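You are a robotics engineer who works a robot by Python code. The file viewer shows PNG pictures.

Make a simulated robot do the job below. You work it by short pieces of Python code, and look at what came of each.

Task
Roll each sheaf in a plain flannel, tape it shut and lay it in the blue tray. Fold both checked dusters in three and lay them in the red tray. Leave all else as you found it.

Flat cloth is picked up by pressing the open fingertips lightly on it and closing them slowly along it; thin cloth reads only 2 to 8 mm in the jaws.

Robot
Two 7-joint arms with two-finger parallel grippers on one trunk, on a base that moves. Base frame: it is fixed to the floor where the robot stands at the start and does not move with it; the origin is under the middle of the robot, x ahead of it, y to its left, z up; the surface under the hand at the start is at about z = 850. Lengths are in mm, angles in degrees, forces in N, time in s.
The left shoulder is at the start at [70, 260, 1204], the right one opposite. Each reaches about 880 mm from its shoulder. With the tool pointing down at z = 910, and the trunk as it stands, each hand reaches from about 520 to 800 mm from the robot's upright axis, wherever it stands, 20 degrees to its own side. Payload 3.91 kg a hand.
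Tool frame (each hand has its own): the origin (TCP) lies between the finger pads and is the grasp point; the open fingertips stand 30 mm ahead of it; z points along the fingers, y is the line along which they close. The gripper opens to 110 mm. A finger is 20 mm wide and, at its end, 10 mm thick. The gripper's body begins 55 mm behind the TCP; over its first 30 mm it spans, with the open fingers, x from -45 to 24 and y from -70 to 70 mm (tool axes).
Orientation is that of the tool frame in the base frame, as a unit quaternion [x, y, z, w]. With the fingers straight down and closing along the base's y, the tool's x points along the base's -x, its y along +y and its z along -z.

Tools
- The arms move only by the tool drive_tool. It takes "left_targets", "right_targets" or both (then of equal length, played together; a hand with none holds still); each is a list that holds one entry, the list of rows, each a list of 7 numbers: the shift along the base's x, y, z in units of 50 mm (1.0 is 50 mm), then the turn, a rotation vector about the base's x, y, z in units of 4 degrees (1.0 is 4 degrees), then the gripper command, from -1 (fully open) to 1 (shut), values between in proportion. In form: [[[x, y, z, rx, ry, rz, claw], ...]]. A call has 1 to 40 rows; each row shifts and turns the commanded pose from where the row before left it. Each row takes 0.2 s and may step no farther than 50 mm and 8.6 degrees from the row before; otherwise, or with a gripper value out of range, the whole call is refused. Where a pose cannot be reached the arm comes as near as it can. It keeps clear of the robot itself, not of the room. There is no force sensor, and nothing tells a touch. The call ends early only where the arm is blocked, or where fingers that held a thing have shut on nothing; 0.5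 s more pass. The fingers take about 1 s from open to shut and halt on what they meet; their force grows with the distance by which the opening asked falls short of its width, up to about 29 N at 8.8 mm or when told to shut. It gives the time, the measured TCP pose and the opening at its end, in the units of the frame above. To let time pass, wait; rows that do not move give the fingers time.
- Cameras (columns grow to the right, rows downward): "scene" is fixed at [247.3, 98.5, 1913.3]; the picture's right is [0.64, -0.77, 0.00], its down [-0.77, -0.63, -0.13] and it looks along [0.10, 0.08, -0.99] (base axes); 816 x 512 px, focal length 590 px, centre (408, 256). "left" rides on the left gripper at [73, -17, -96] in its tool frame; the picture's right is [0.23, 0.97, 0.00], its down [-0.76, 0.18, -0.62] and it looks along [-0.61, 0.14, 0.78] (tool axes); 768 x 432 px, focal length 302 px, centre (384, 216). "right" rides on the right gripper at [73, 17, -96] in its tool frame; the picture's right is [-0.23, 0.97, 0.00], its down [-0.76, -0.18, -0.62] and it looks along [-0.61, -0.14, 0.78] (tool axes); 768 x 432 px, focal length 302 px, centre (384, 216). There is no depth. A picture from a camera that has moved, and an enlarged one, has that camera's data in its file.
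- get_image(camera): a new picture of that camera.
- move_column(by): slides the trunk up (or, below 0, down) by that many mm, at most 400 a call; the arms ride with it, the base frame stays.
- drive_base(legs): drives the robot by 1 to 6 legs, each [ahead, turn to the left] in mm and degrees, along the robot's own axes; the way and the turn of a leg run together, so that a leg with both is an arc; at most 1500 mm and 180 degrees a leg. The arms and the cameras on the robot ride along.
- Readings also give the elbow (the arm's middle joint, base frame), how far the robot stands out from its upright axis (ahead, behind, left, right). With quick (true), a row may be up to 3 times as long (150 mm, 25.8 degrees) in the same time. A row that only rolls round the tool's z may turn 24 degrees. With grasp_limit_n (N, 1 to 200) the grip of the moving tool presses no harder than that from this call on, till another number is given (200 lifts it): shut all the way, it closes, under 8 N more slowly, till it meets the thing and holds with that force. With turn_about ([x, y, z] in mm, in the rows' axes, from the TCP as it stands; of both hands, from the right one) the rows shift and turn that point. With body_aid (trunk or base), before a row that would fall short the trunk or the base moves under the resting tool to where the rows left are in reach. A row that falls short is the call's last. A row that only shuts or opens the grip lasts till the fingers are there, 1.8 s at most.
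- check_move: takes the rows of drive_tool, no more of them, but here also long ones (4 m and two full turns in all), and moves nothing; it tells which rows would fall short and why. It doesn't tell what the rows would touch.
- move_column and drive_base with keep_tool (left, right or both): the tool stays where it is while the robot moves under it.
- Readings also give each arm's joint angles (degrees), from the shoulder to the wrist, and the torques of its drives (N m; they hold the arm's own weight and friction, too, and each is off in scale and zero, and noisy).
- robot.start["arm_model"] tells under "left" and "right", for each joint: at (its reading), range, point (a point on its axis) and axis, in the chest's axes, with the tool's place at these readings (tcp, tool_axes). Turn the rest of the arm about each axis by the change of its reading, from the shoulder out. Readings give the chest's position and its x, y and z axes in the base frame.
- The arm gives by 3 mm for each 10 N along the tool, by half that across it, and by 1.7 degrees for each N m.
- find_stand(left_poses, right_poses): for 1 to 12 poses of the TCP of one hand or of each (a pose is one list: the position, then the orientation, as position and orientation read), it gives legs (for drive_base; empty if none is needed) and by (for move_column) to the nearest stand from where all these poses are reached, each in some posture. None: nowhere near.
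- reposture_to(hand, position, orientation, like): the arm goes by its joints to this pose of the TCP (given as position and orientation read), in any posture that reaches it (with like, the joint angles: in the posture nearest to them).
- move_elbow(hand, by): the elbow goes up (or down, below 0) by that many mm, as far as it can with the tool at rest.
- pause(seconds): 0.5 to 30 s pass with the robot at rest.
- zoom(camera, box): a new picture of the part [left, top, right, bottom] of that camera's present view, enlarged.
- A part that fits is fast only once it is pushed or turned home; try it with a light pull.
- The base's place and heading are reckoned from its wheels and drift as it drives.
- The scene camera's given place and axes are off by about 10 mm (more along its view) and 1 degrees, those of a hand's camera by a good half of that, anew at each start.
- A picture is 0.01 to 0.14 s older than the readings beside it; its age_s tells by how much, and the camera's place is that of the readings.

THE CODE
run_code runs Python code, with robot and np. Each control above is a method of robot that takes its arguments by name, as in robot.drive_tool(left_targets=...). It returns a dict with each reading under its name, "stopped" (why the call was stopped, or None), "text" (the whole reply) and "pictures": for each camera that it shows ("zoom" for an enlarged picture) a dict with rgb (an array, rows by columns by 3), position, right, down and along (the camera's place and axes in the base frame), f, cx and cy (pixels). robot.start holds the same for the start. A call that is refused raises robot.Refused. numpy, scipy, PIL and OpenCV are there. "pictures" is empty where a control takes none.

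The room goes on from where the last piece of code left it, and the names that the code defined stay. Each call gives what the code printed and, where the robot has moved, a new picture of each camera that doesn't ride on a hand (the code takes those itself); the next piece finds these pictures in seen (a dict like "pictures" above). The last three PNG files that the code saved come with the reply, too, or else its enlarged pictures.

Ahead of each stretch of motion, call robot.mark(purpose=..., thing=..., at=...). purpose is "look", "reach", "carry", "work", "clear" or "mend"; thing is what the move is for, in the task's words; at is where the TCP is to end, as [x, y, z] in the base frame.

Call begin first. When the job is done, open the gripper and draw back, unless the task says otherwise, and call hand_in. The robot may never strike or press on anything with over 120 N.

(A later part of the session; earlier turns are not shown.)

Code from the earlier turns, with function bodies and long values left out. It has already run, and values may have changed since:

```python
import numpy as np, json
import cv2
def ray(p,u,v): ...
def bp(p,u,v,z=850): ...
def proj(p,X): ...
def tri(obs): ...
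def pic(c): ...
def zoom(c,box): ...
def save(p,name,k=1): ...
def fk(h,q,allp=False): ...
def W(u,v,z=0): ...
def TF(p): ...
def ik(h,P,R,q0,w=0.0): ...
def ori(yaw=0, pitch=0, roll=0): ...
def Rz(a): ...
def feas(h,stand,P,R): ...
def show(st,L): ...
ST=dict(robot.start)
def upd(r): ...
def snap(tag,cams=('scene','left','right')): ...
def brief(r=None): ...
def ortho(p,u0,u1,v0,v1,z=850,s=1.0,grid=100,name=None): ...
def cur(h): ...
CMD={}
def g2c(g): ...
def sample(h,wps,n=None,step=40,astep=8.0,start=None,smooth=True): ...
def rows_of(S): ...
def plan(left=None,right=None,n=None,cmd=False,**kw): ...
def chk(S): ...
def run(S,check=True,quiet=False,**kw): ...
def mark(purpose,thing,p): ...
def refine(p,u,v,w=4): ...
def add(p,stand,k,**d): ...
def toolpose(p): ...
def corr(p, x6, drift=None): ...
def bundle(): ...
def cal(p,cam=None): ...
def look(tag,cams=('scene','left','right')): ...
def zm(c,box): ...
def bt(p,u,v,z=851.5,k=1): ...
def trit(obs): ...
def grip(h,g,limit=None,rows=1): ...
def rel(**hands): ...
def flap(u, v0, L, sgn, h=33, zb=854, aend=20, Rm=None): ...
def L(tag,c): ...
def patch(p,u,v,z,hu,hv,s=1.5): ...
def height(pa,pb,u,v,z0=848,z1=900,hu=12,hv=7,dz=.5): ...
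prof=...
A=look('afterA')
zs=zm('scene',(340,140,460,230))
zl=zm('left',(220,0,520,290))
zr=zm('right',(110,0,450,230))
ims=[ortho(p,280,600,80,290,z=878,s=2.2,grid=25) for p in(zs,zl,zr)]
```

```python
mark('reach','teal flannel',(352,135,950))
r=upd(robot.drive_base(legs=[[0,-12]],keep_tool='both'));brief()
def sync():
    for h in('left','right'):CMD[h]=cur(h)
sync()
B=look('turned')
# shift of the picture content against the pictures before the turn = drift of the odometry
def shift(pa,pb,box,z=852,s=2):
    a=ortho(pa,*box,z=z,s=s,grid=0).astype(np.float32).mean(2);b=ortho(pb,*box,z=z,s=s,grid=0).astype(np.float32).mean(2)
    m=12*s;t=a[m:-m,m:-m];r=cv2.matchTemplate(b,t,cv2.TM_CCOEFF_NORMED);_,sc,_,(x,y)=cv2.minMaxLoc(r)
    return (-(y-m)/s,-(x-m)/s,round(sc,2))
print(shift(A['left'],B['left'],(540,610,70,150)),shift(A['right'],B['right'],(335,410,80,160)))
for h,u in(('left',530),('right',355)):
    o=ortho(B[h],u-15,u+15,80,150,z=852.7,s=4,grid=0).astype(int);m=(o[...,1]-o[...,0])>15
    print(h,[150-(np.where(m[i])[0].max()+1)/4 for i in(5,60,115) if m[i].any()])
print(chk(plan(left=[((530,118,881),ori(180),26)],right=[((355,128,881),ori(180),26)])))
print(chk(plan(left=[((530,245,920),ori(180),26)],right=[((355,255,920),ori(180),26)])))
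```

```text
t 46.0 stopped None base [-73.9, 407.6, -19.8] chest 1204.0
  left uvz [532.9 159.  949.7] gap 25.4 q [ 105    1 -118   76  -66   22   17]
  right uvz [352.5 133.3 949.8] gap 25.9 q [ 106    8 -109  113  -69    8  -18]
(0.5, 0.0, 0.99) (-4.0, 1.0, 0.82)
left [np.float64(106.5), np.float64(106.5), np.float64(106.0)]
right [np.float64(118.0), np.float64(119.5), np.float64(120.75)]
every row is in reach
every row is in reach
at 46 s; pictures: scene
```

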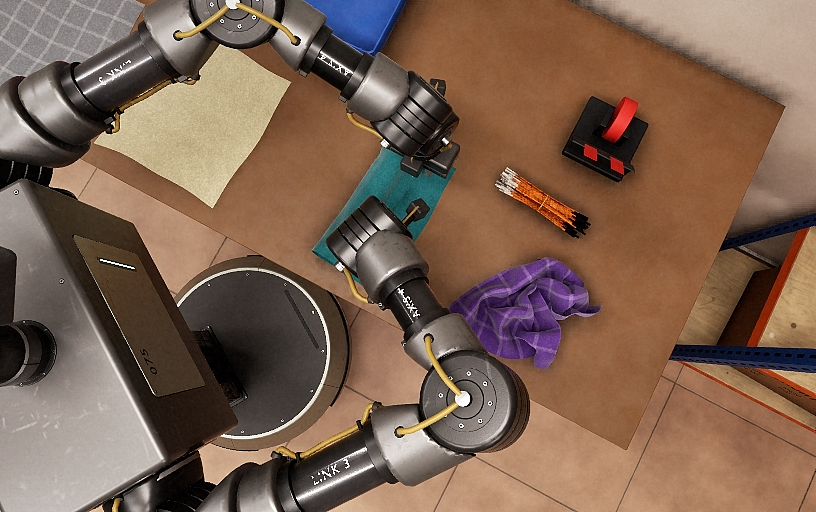

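```python
mark('reach','teal flannel',(355,131,880))
run(plan(left=[((530,122,905),ori(180),24),((530,118,886),ori(180),24),((530,118,880.6),ori(180),24)],right=[((355,131,905),ori(176),24),((355,131,886),ori(176),24),((355,131,879.4),ori(176),24)],step=16,cmd=True))
print(ST['left_joint torques'],ST['right_joint torques'])
A=look('touchB',('left','right'))
mark('work','teal flannel',(355,142,880))
rows=[(0,2.5,0,19),(0,2.5,0,14),(0,2.5,0,9),(0,3,0,0),(0,0,0,0)]
rel(left=rows,right=rows)
B=look('pinchB',('left','right'))
save(np.vstack([np.hstack([X[c]['rgb'][40:300,220:580] for c in('left','right')]) for X in(A,B)]),'a.png',2)
```

```text
left rows 6 at [529.3 118.2 882.1] err [-0.7  0.2  1.5] [-0.1 -0.3 -0. ] gap 23.5 q [  97   -8 -123   60  -63   22   13]
right rows 6 at [355.  130.9 880.9] err [ 0.  -0.1  1.5] [-0.1  0.1  0.1] gap 25.9 q [  97    7 -113  108  -67    0  -18]
[17.25, 0.35, 5.37, -2.6, 0.02, 0.01, -0.06] [19.21, 0.99, 6.37, -0.45, 0.18, -0.11, -0.06]
left [529.2 127.3 882.4] gap 2.4 tq [16.27, 1.82, 4.71, -2.06, -0.4, -0.47, -0.1]
right [355.  140.8 881.2] gap 0.5 tq [19.01, 0.52, 6.91, -0.05, 0.22, 0.22, -0.06]
at 49 s; pictures: scene, a.png
```

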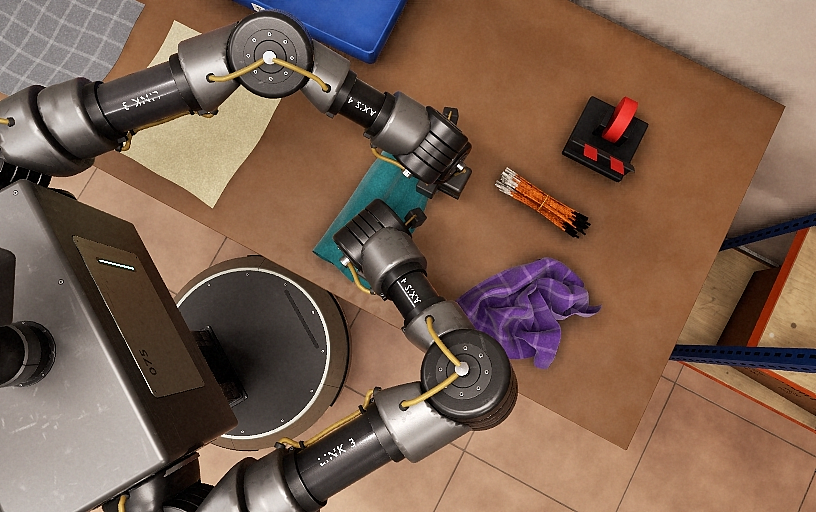

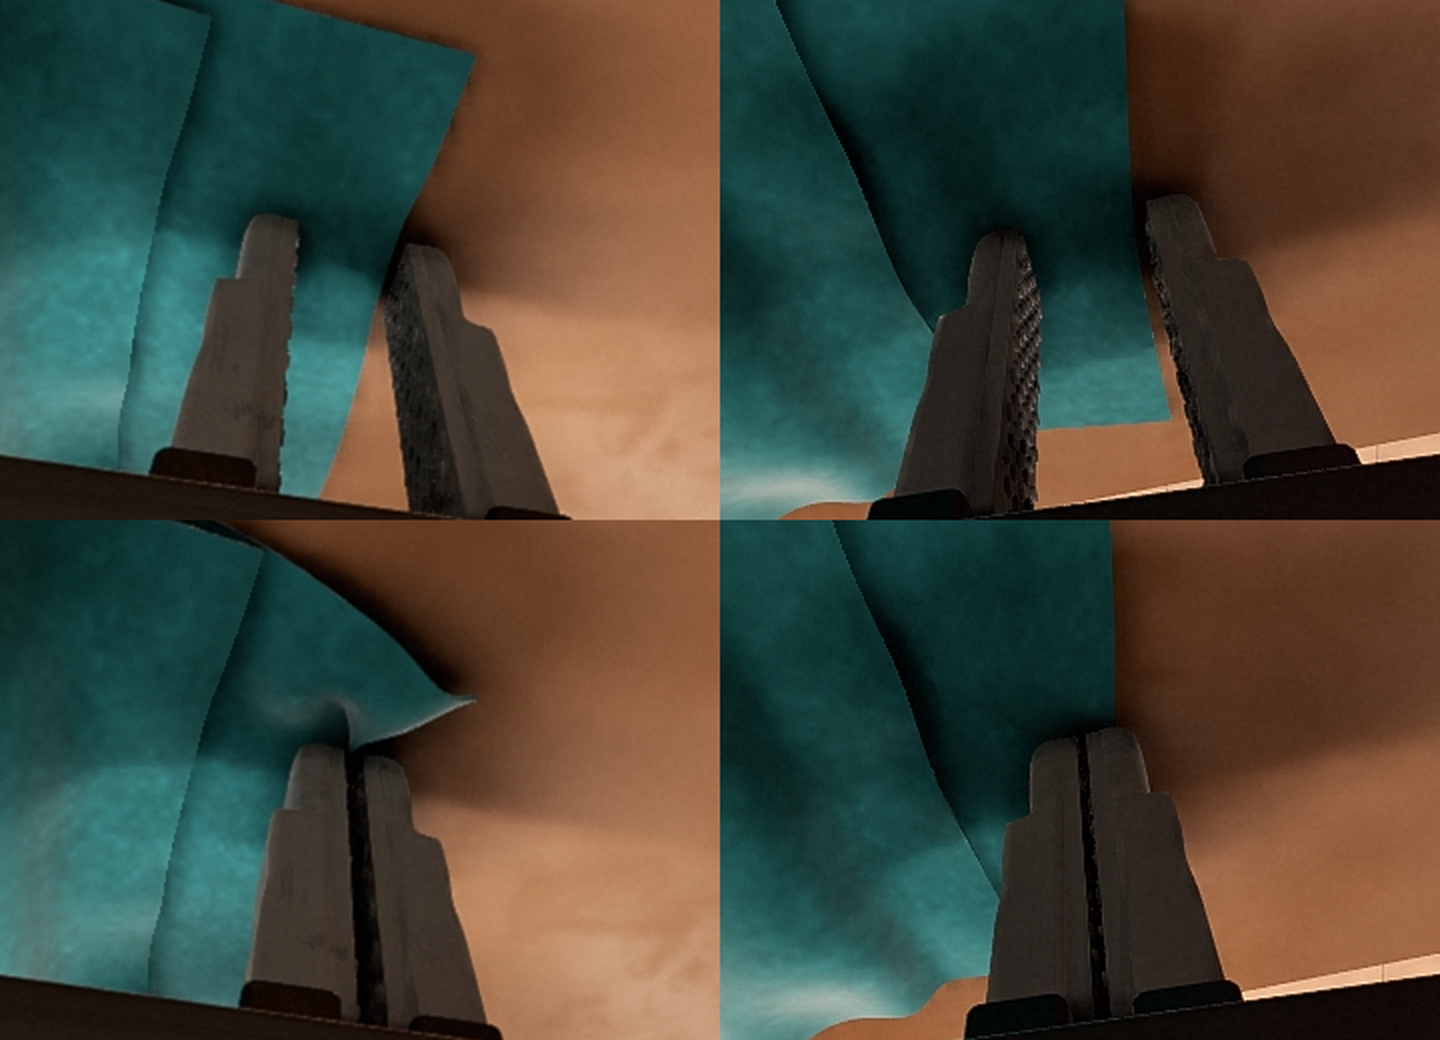

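```python
B=look('pinchB')
ims=[ortho(B[c],280,600,80,290,z=853,s=2.2,grid=25) for c in('scene','left','right')]
save(np.hstack(ims),'b.png');print(CMD['right'][0],CMD['left'][0])
```

```text
[355.  141.5 879.4] [530.  128.5 880.6]
at 49 s; pictures: b.png
```

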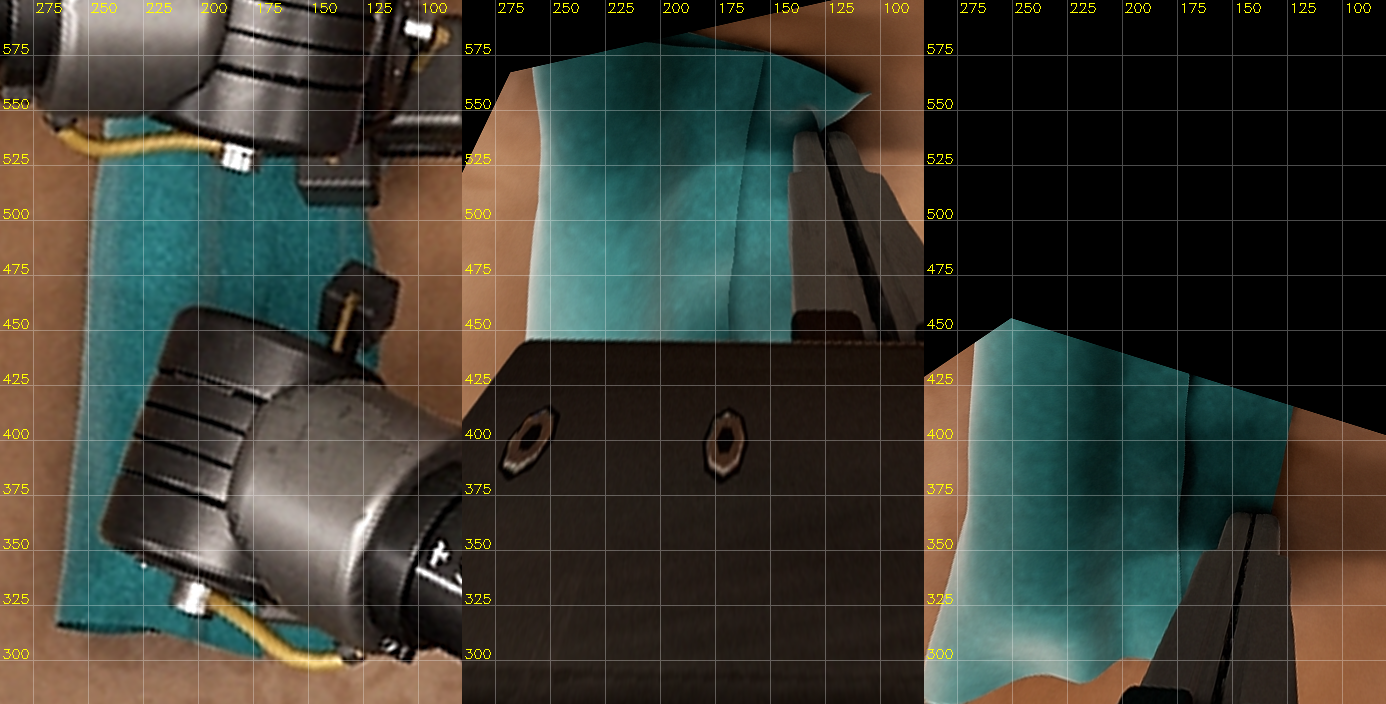

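```python
mark('mend','teal flannel',(355,158,879))
rel(right=[(0,0,6,0),(0,3,1,14),(0,4,0,27),(0,0,0,27),(0,0,-4,27),(0,0,-4.2,27),(0,0,0,27)])
A=look('touchB2',('right',))
rel(right=[(0,2,0,22),(0,2,0,17),(0,2,0,12),(0,2,0,7),(0,2,0,0),(0,0,0,0)])
B=look('pinchB2')
save(np.hstack([X['right']['rgb'][40:300,220:580] for X in(A,B)]),'a.png',2)
```

```text
right [354.6 148.9 881.3] gap 26.6 tq [17.93, 1.27, 5.15, -1.0, -0.27, -0.29, -0.1]
right [354.7 158.1 881.3] gap 2.2 tq [16.97, 0.17, 6.35, -0.45, 0.46, 0.11, -0.04]
at 53 s; pictures: scene, a.png
```

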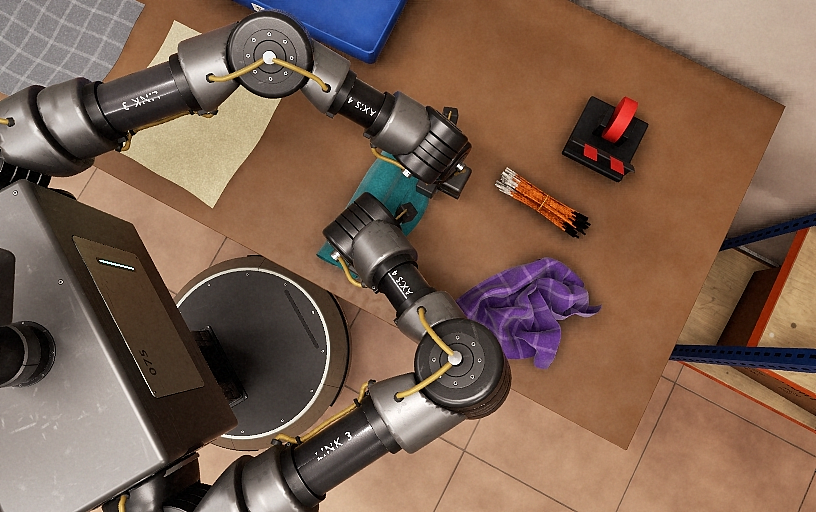

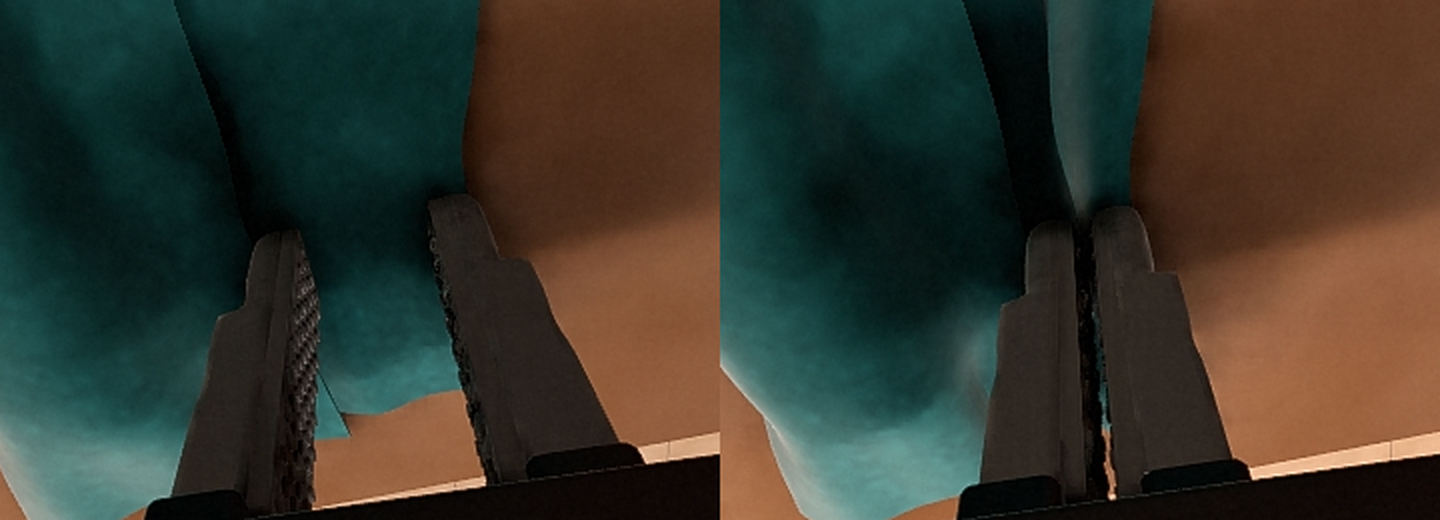

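```python
ims=[ortho(B[c],280,600,80,290,z=853,s=2.2,grid=25) for c in('scene','left','right')]
save(np.hstack(ims),'b.png')
ims=[ortho(B[c],280,600,80,290,z=872,s=2.2,grid=25) for c in('scene','left','right')]
save(np.hstack(ims),'c.png')
save(ortho(A['right'],280,440,100,200,z=853,s=4,grid=10),'a.png')
```

```text
at 53 s; pictures: b.png, c.png, a.png
```

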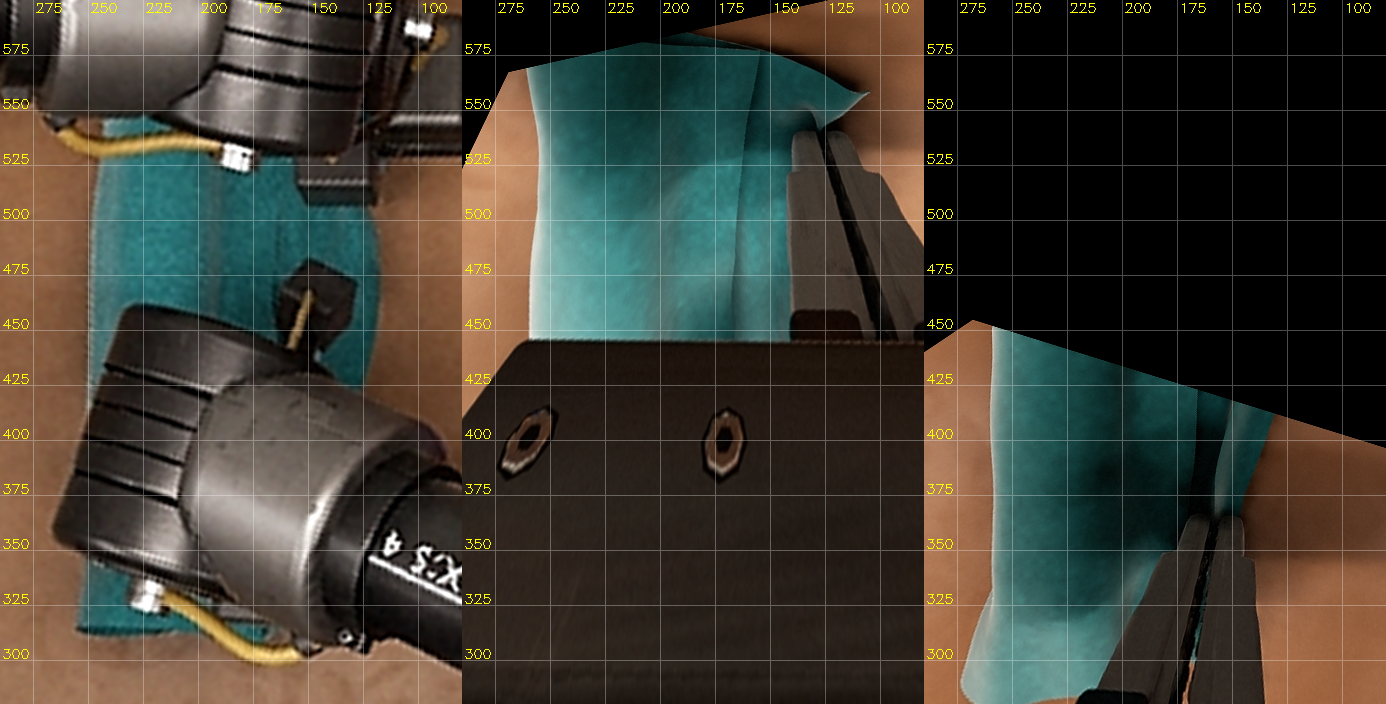

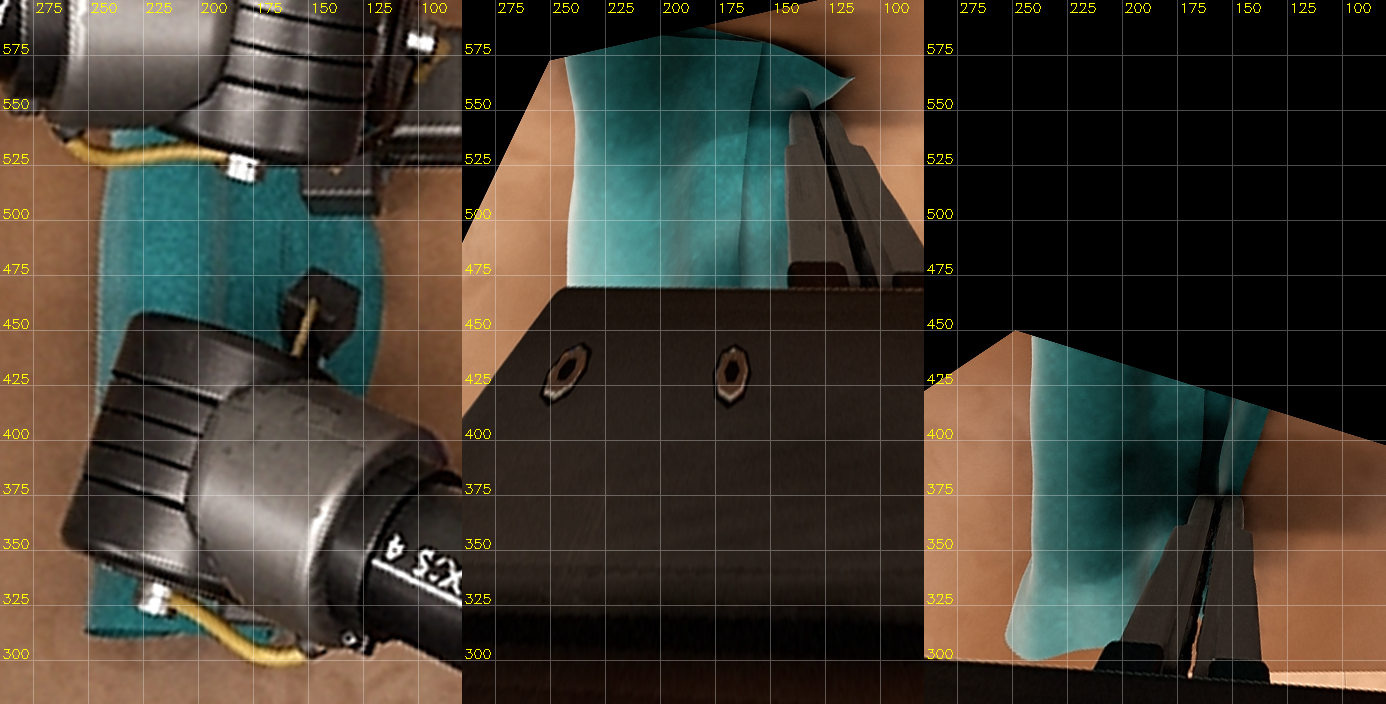

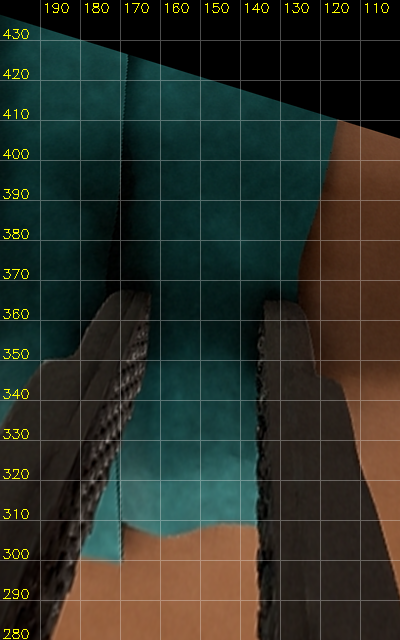

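```python
def involute(vc,Ltot,sgn,a=28,b=17.5,zc=870,zmin=892,N=10):
    """tip path (v,z) of a cloth of length Ltot from the oval's bottom middle, starting on side sgn (+1 left)"""
    t=np.radians(np.linspace(0,200,401));x=a*np.sin(t);z=-b*np.cos(t)
    s=np.r_[0,np.cumsum(np.hypot(np.diff(x),np.diff(z)))];tx=np.gradient(x);tz=np.gradient(z);n=np.hypot(tx,tz)
    Lr=np.maximum(Ltot-s,0);X=x+tx/n*Lr;Z=z+tz/n*Lr
    k=np.where(Lr>0)[0][-1];X,Z=X[:k+1],Z[:k+1]+zc
    top=np.argmax(Z);k2=top+np.searchsorted(-Z[top:],-zmin);X,Z=X[:max(k2,top)+1],Z[:max(k2,top)+1]
    d=np.r_[0,np.cumsum(np.hypot(np.diff(X),np.diff(Z)))];q=np.linspace(0,d[-1],N+1)
    return np.c_[vc+sgn*np.interp(q,d,X),np.interp(q,d,Z)]
il=involute(214,85,-1,zmin=894);ir=involute(215,58,-1,zmin=894)
print(il.T,ir.T)
ir[-1]=(198,895);ir[-2]=(191,894)
CMD['left']=(CMD['left'][0],CMD['left'][1])
S={'left':[(CMD['left'][0],CMD['left'][1],0)]+[(np.array([530,v,z+30]),ori(180),0) for v,z in il[1:]],
   'right':[(CMD['right'][0],CMD['right'][1],0)]+[(np.array([355,v,z+30]),CMD['right'][1],0) for v,z in ir[1:]]}
mark('work','teal flannel',S['left'][-1][0])
run(S)
A=look('overB')
save(np.vstack([A['left']['rgb'],A['right']['rgb']]),'a.png',1.5)
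```

```text
[[129.   130.34 134.41 141.33 151.02 163.13 176.97 191.55 205.59 217.53 225.36]
 [852.73 867.3  881.34 894.21 905.14 913.31 917.95 918.47 914.53 906.18 893.94]] [[157.   157.28 158.11 159.54 161.61 164.33 167.74 171.8  176.46 181.59 187.  ]
 [852.66 858.11 863.51 868.77 873.83 878.55 882.81 886.45 889.29 891.13 891.79]]
left rows 10 at [530.8 225.4 924.8] err [0.8 0.  0.9] [ 0.   0.2 -0. ] gap 2.2 q [ 104   11 -117   91  -65   13   21]
right rows 10 at [355.5 198.2 925.5] err [0.5 0.2 0.5] [0.  0.2 0.1] gap 2.2 q [ 102   -1 -108  110  -69    5   -7]
at 56 s; pictures: scene, a.png
```

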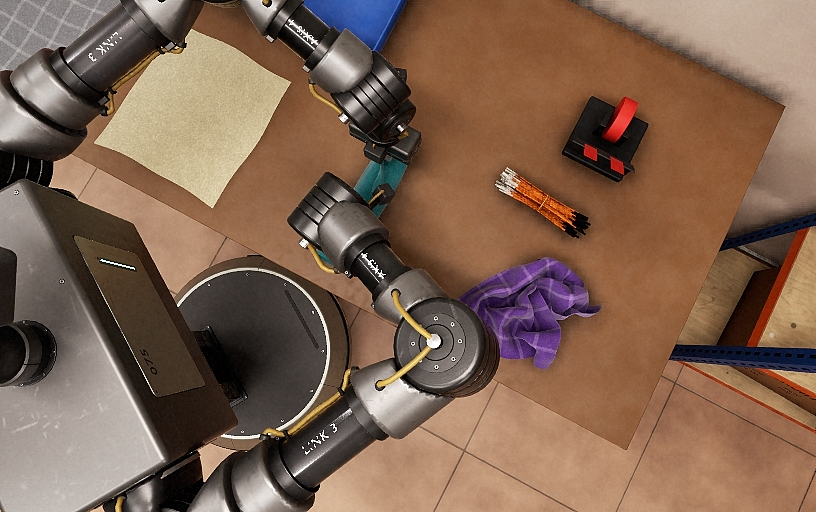

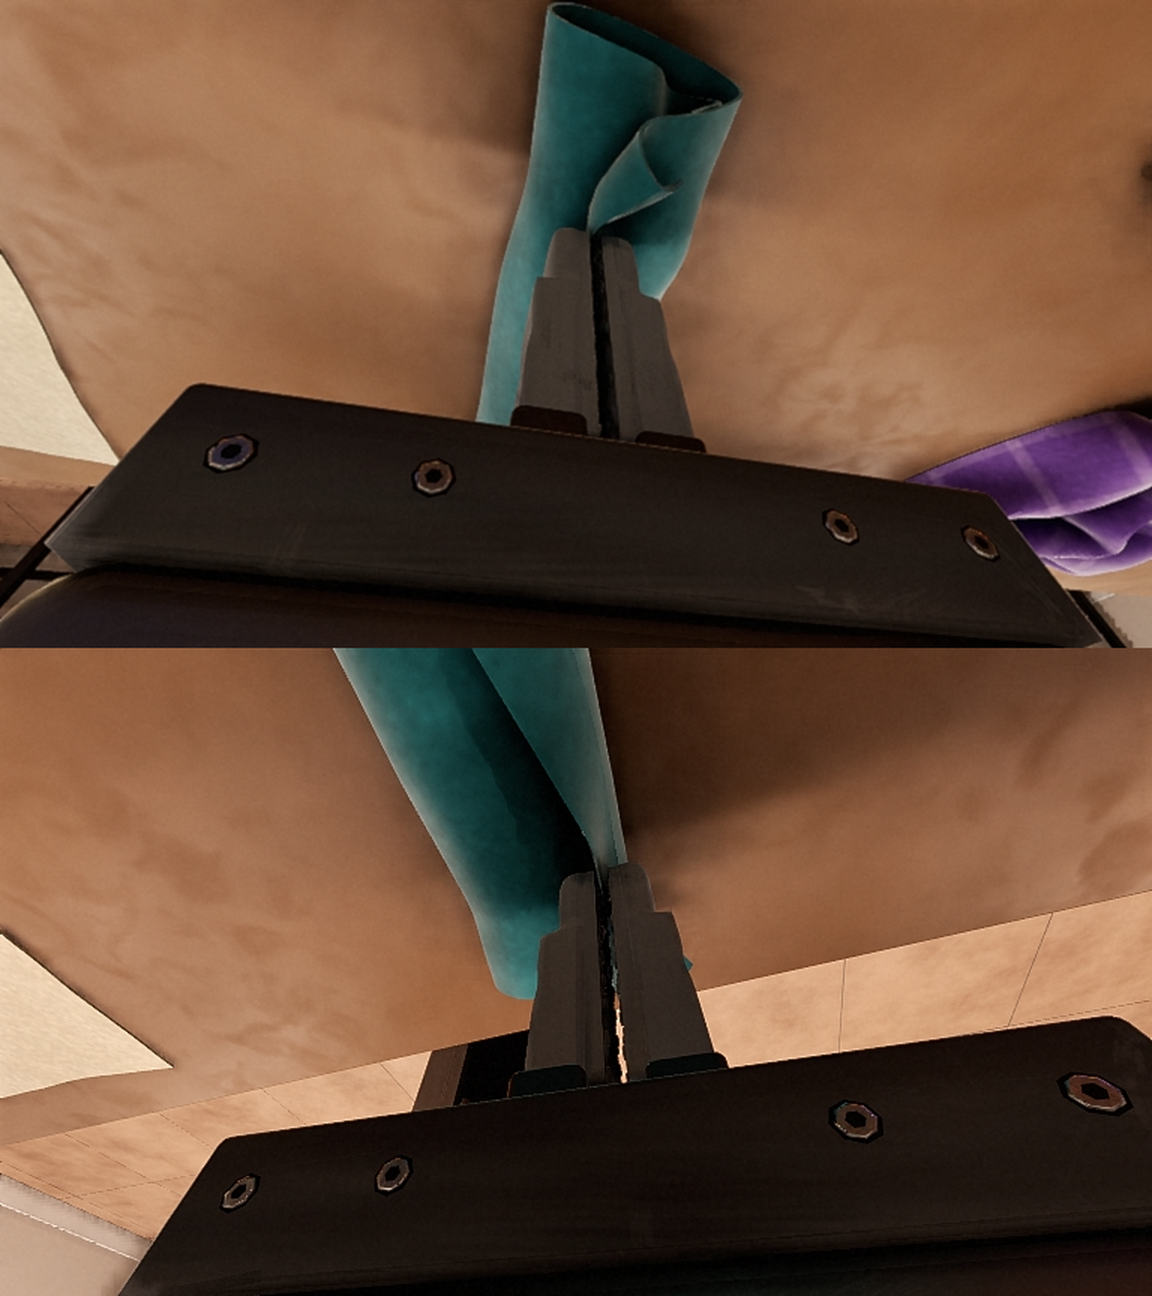

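```python
zs=zm('scene',(340,135,440,235));zl=zm('left',(300,0,540,240));zr=zm('right',(210,0,480,250))
ims=[ortho(p,280,600,140,290,z=880,s=2.6,grid=25) for p in(zs,zl,zr)]
save(np.hstack(ims),'b.png');save(zs,'a.png',1.5);save(zl,'c.png',1.5)
print(ST['left_joint torques'],ST['right_joint torques'])
```

```text
[17.28, 0.79, 7.26, -2.39, -0.18, -0.02, -0.11] [19.43, 1.87, 7.36, -1.28, 0.01, 0.03, -0.12]
at 56 s; pictures: b.png, a.png, c.png
```

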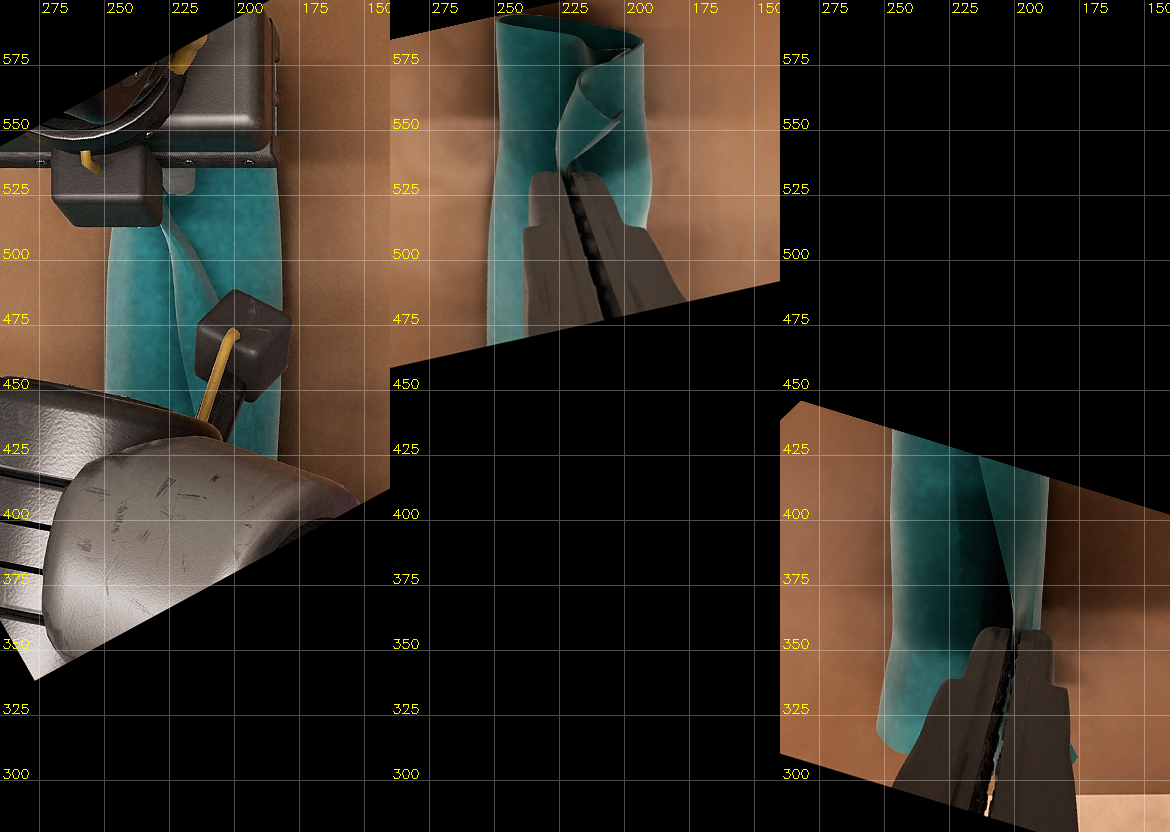

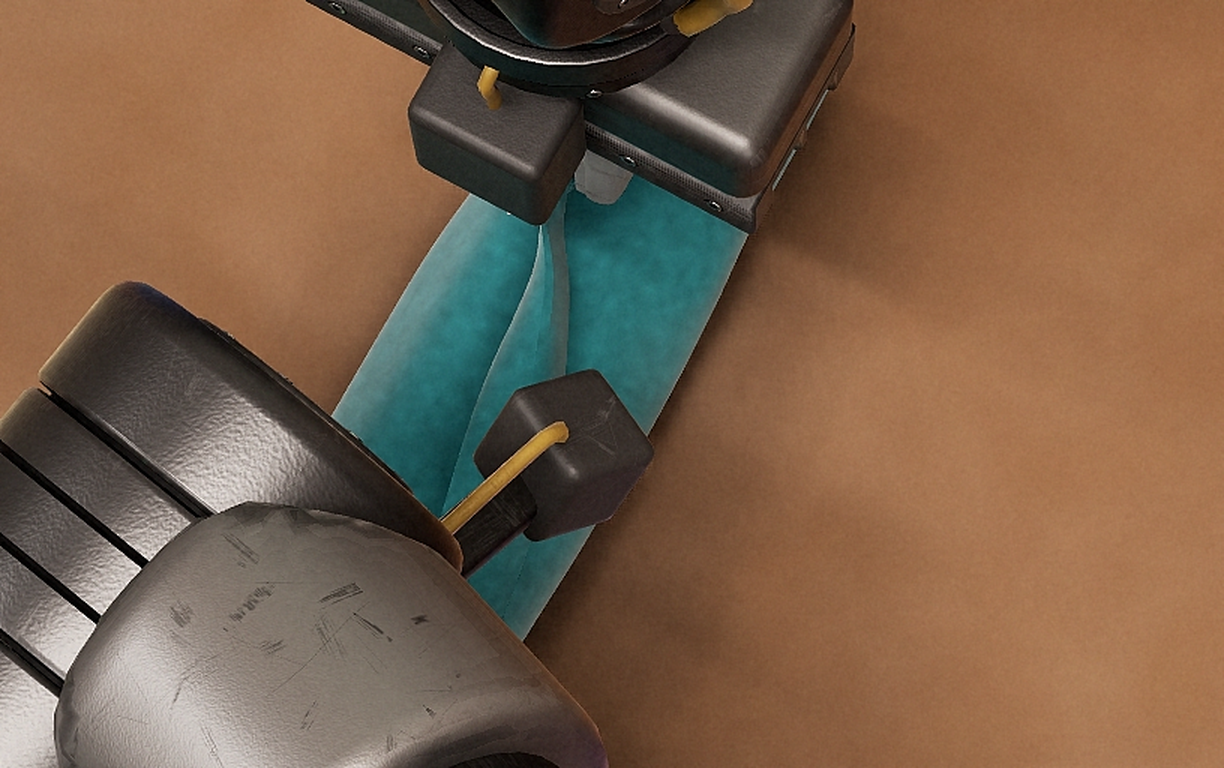

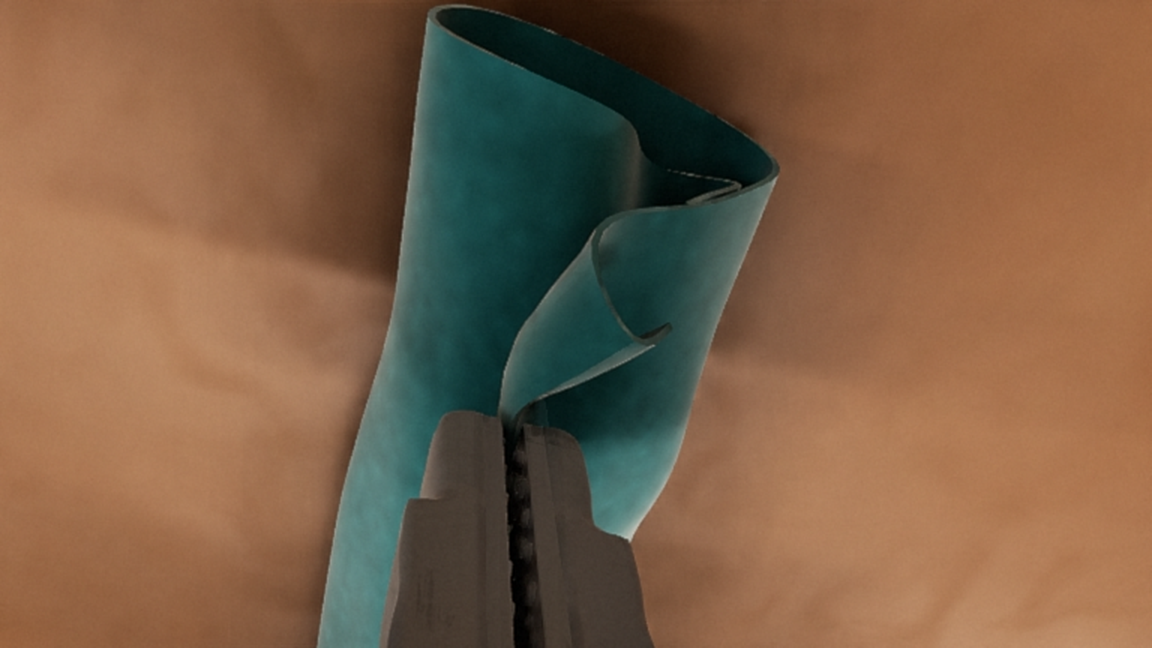

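```python
mark('work','teal flannel',(355,226,923))
rel(right=[(0,4,-1,0),(0,4,0,0),(0,7,-1,14),(0,7,0,20),(0,6,0,20),(0,0,0,20)],left=[(0,2,0,0),(0,2,0,0)]+[(0,0,0,0)]*4)
A=look('relB1')
zs=zm('scene',(300,135,440,290));zr=zm('right',(210,0,520,290))
save(zr,'a.png',1.5);save(zs,'b.png',1.5)
```

```text
left [530.8 230.1 924.5] gap 2.2 tq [17.08, -0.27, 7.23, -2.23, -0.05, -0.11, -0.12]
right [355.8 226.9 923.2] gap 20.2 tq [19.54, 2.4, 7.41, -1.2, 0.0, 0.05, -0.1]
at 58 s; pictures: scene, a.png, b.png
```

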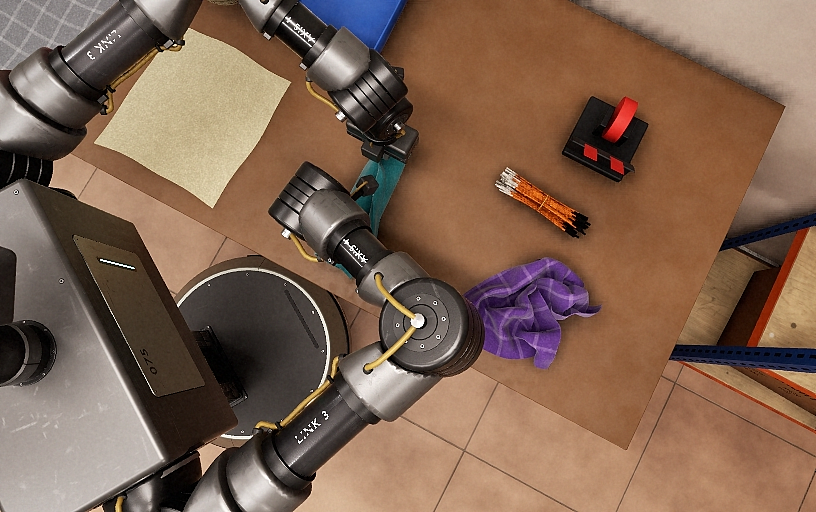

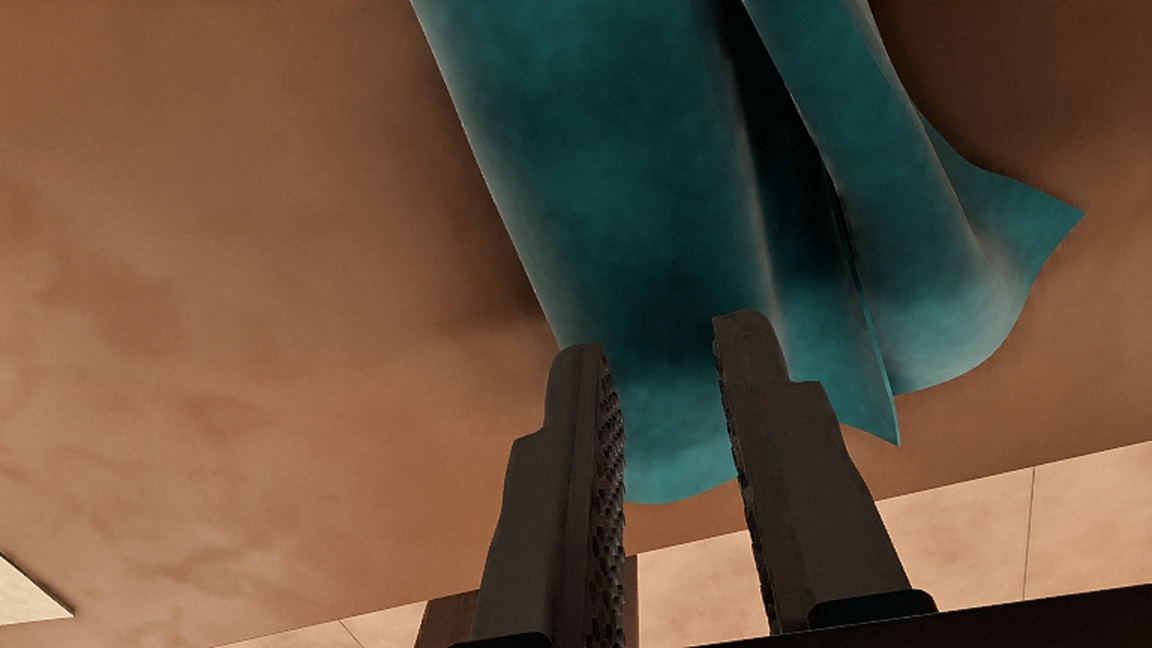

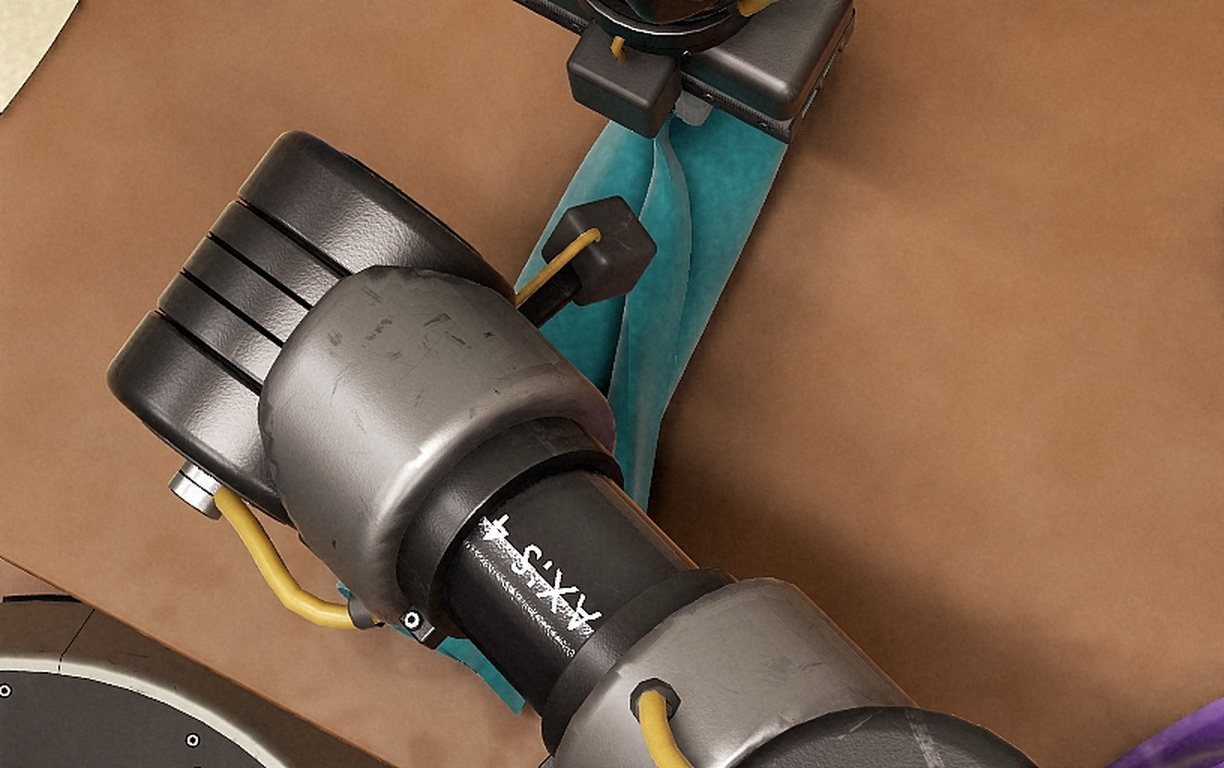

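```python
print('corner',bt(zr,1085,213,853,1.5),bt(zs,523,714,853,1.5),trit([(zr,1085/1.5,213/1.5),(zs,523/1.5,714/1.5)]))
for z in(853,875):
    ims=[ortho(p,280,600,110,290,z=z,s=2.6,grid=25) for p in(zs,A['left'],A['right'])]
    save(np.hstack(ims),f'b{z}.png')
save(np.vstack([A['left']['rgb'],A['right']['rgb']]),'a.png',1.5)
```

```text
corner [345.7 126.6 853. ] [305.5 175.2 853. ] (array([328.7, 153.7, 868.6]), [array([-65. ,  83.7]), array([ 52.6, -21.5])])
at 58 s; pictures: b853.png, b875.png, a.png
```

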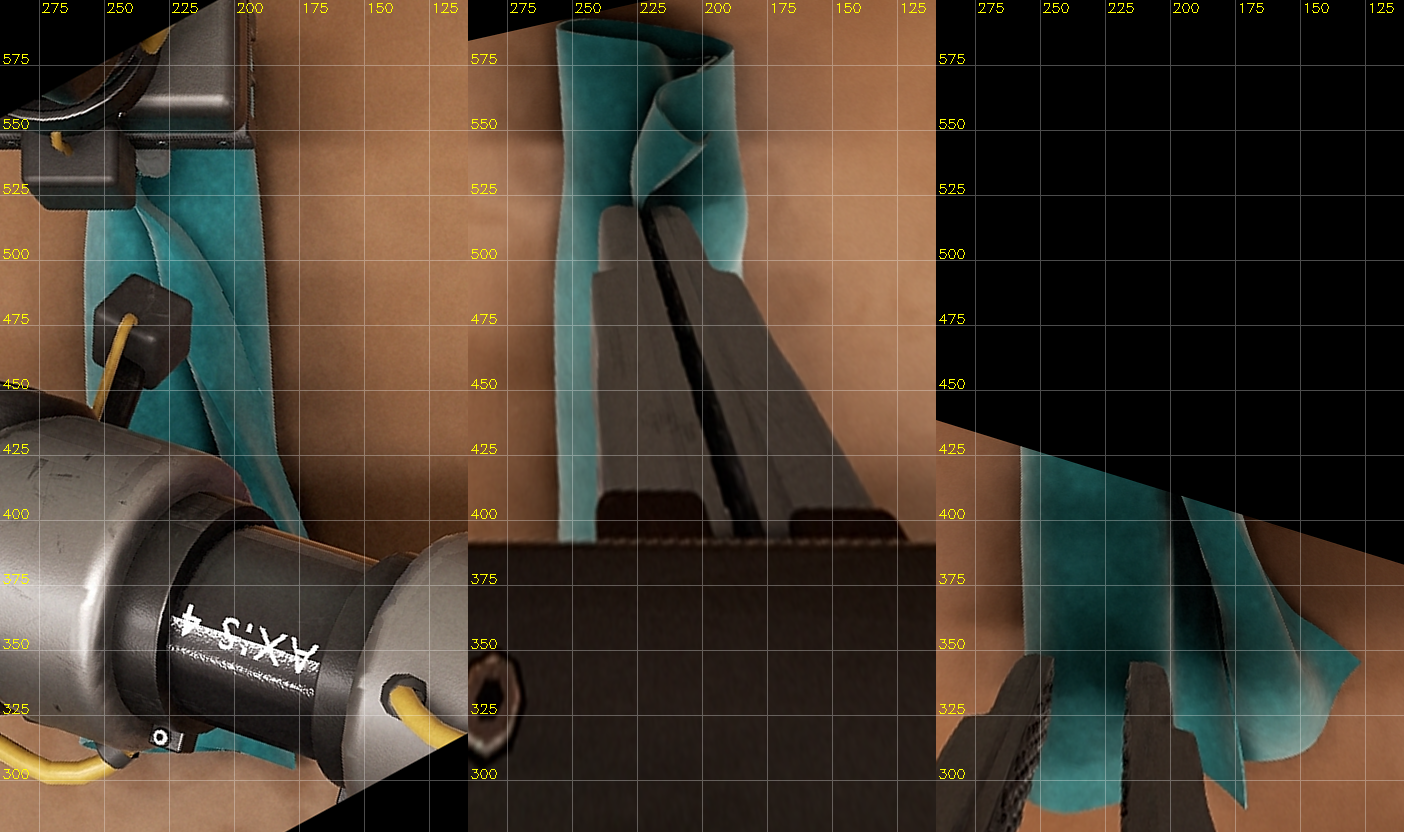

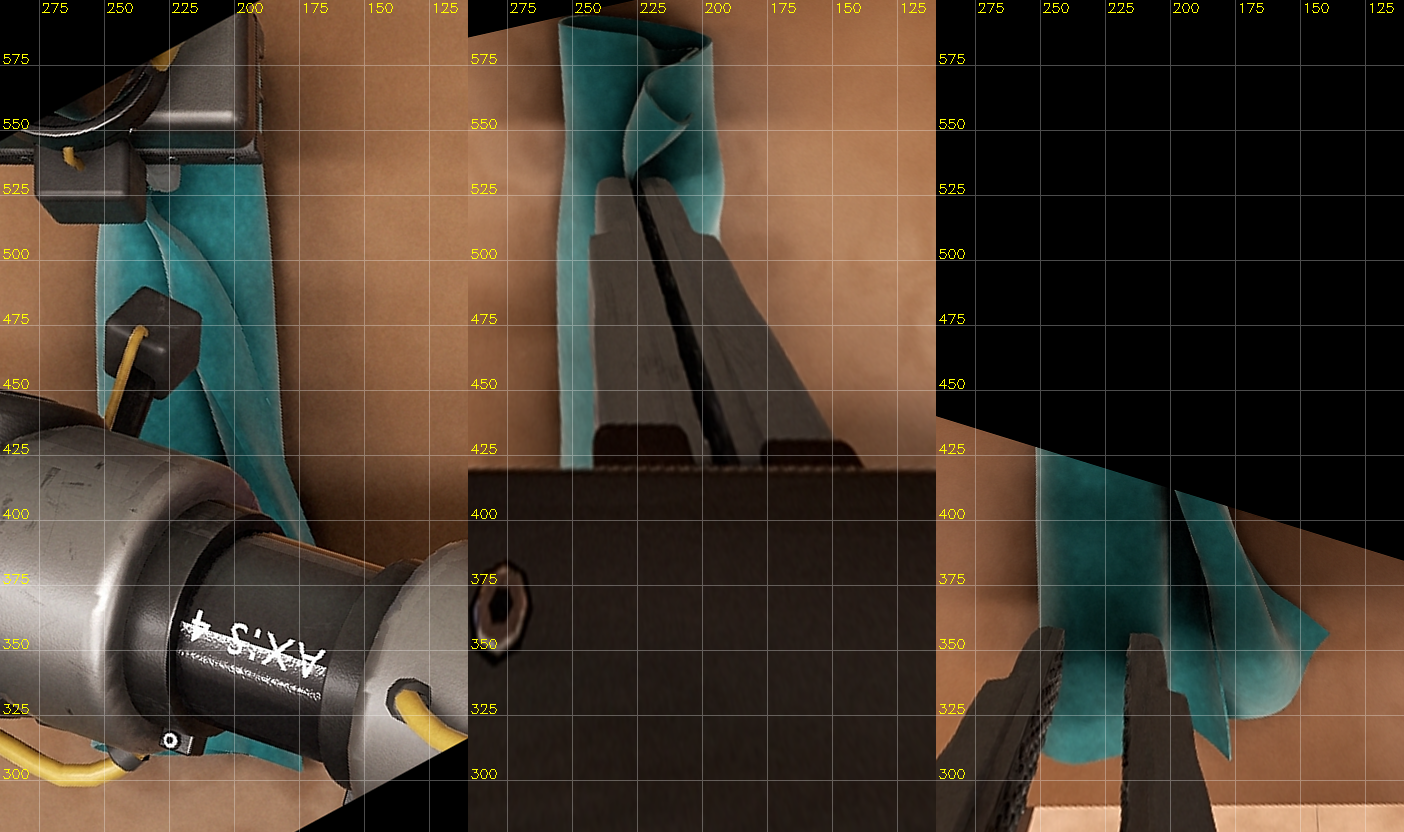

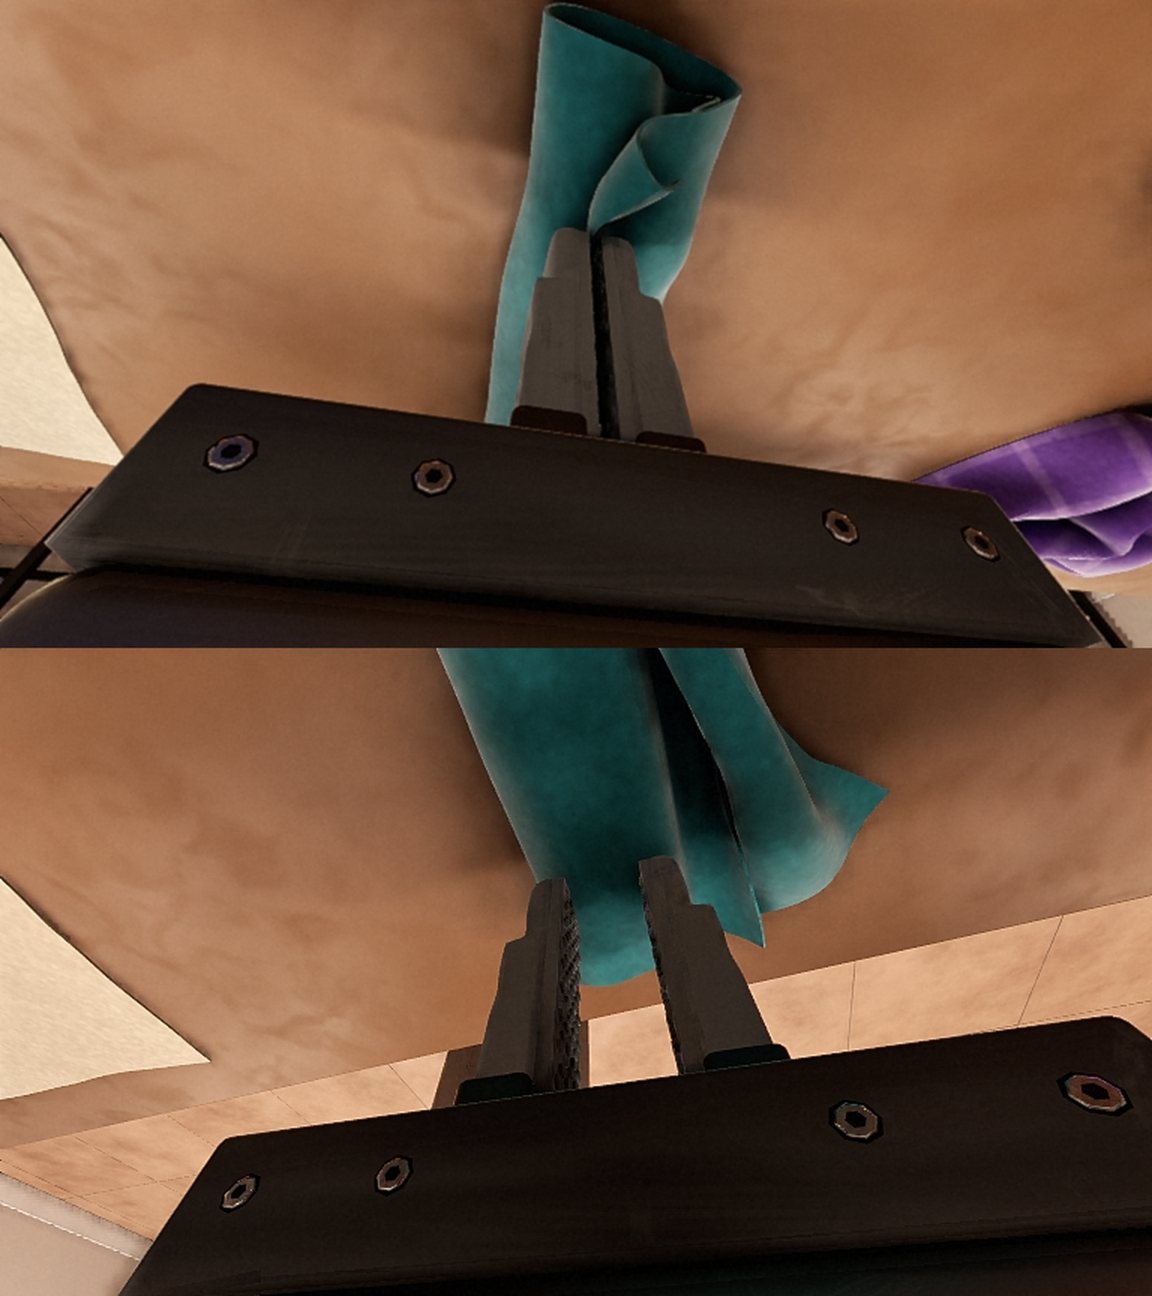

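```python
mark('mend','teal flannel',(346,138,915))
run(plan(right=[((352,205,940),ori(160),36),((346,150,935),ori(105),52),((346,138,918),ori(90),52)],step=20,cmd=True))
B=look('corner1')
zr2=zm('right',(230,40,580,320));save(zr2,'a.png',1.6)
save(ortho(B['right'],280,430,100,240,z=855,s=4,grid=10),'b.png')
```

```text
right rows 11 at [346.4 138.4 918.1] err [0.4 0.4 0.1] [ 0.2 -0.  -0.1] gap 52.8 q [ 102    8 -111  113  -68    4   73]
at 60 s; pictures: scene, a.png, b.png
```

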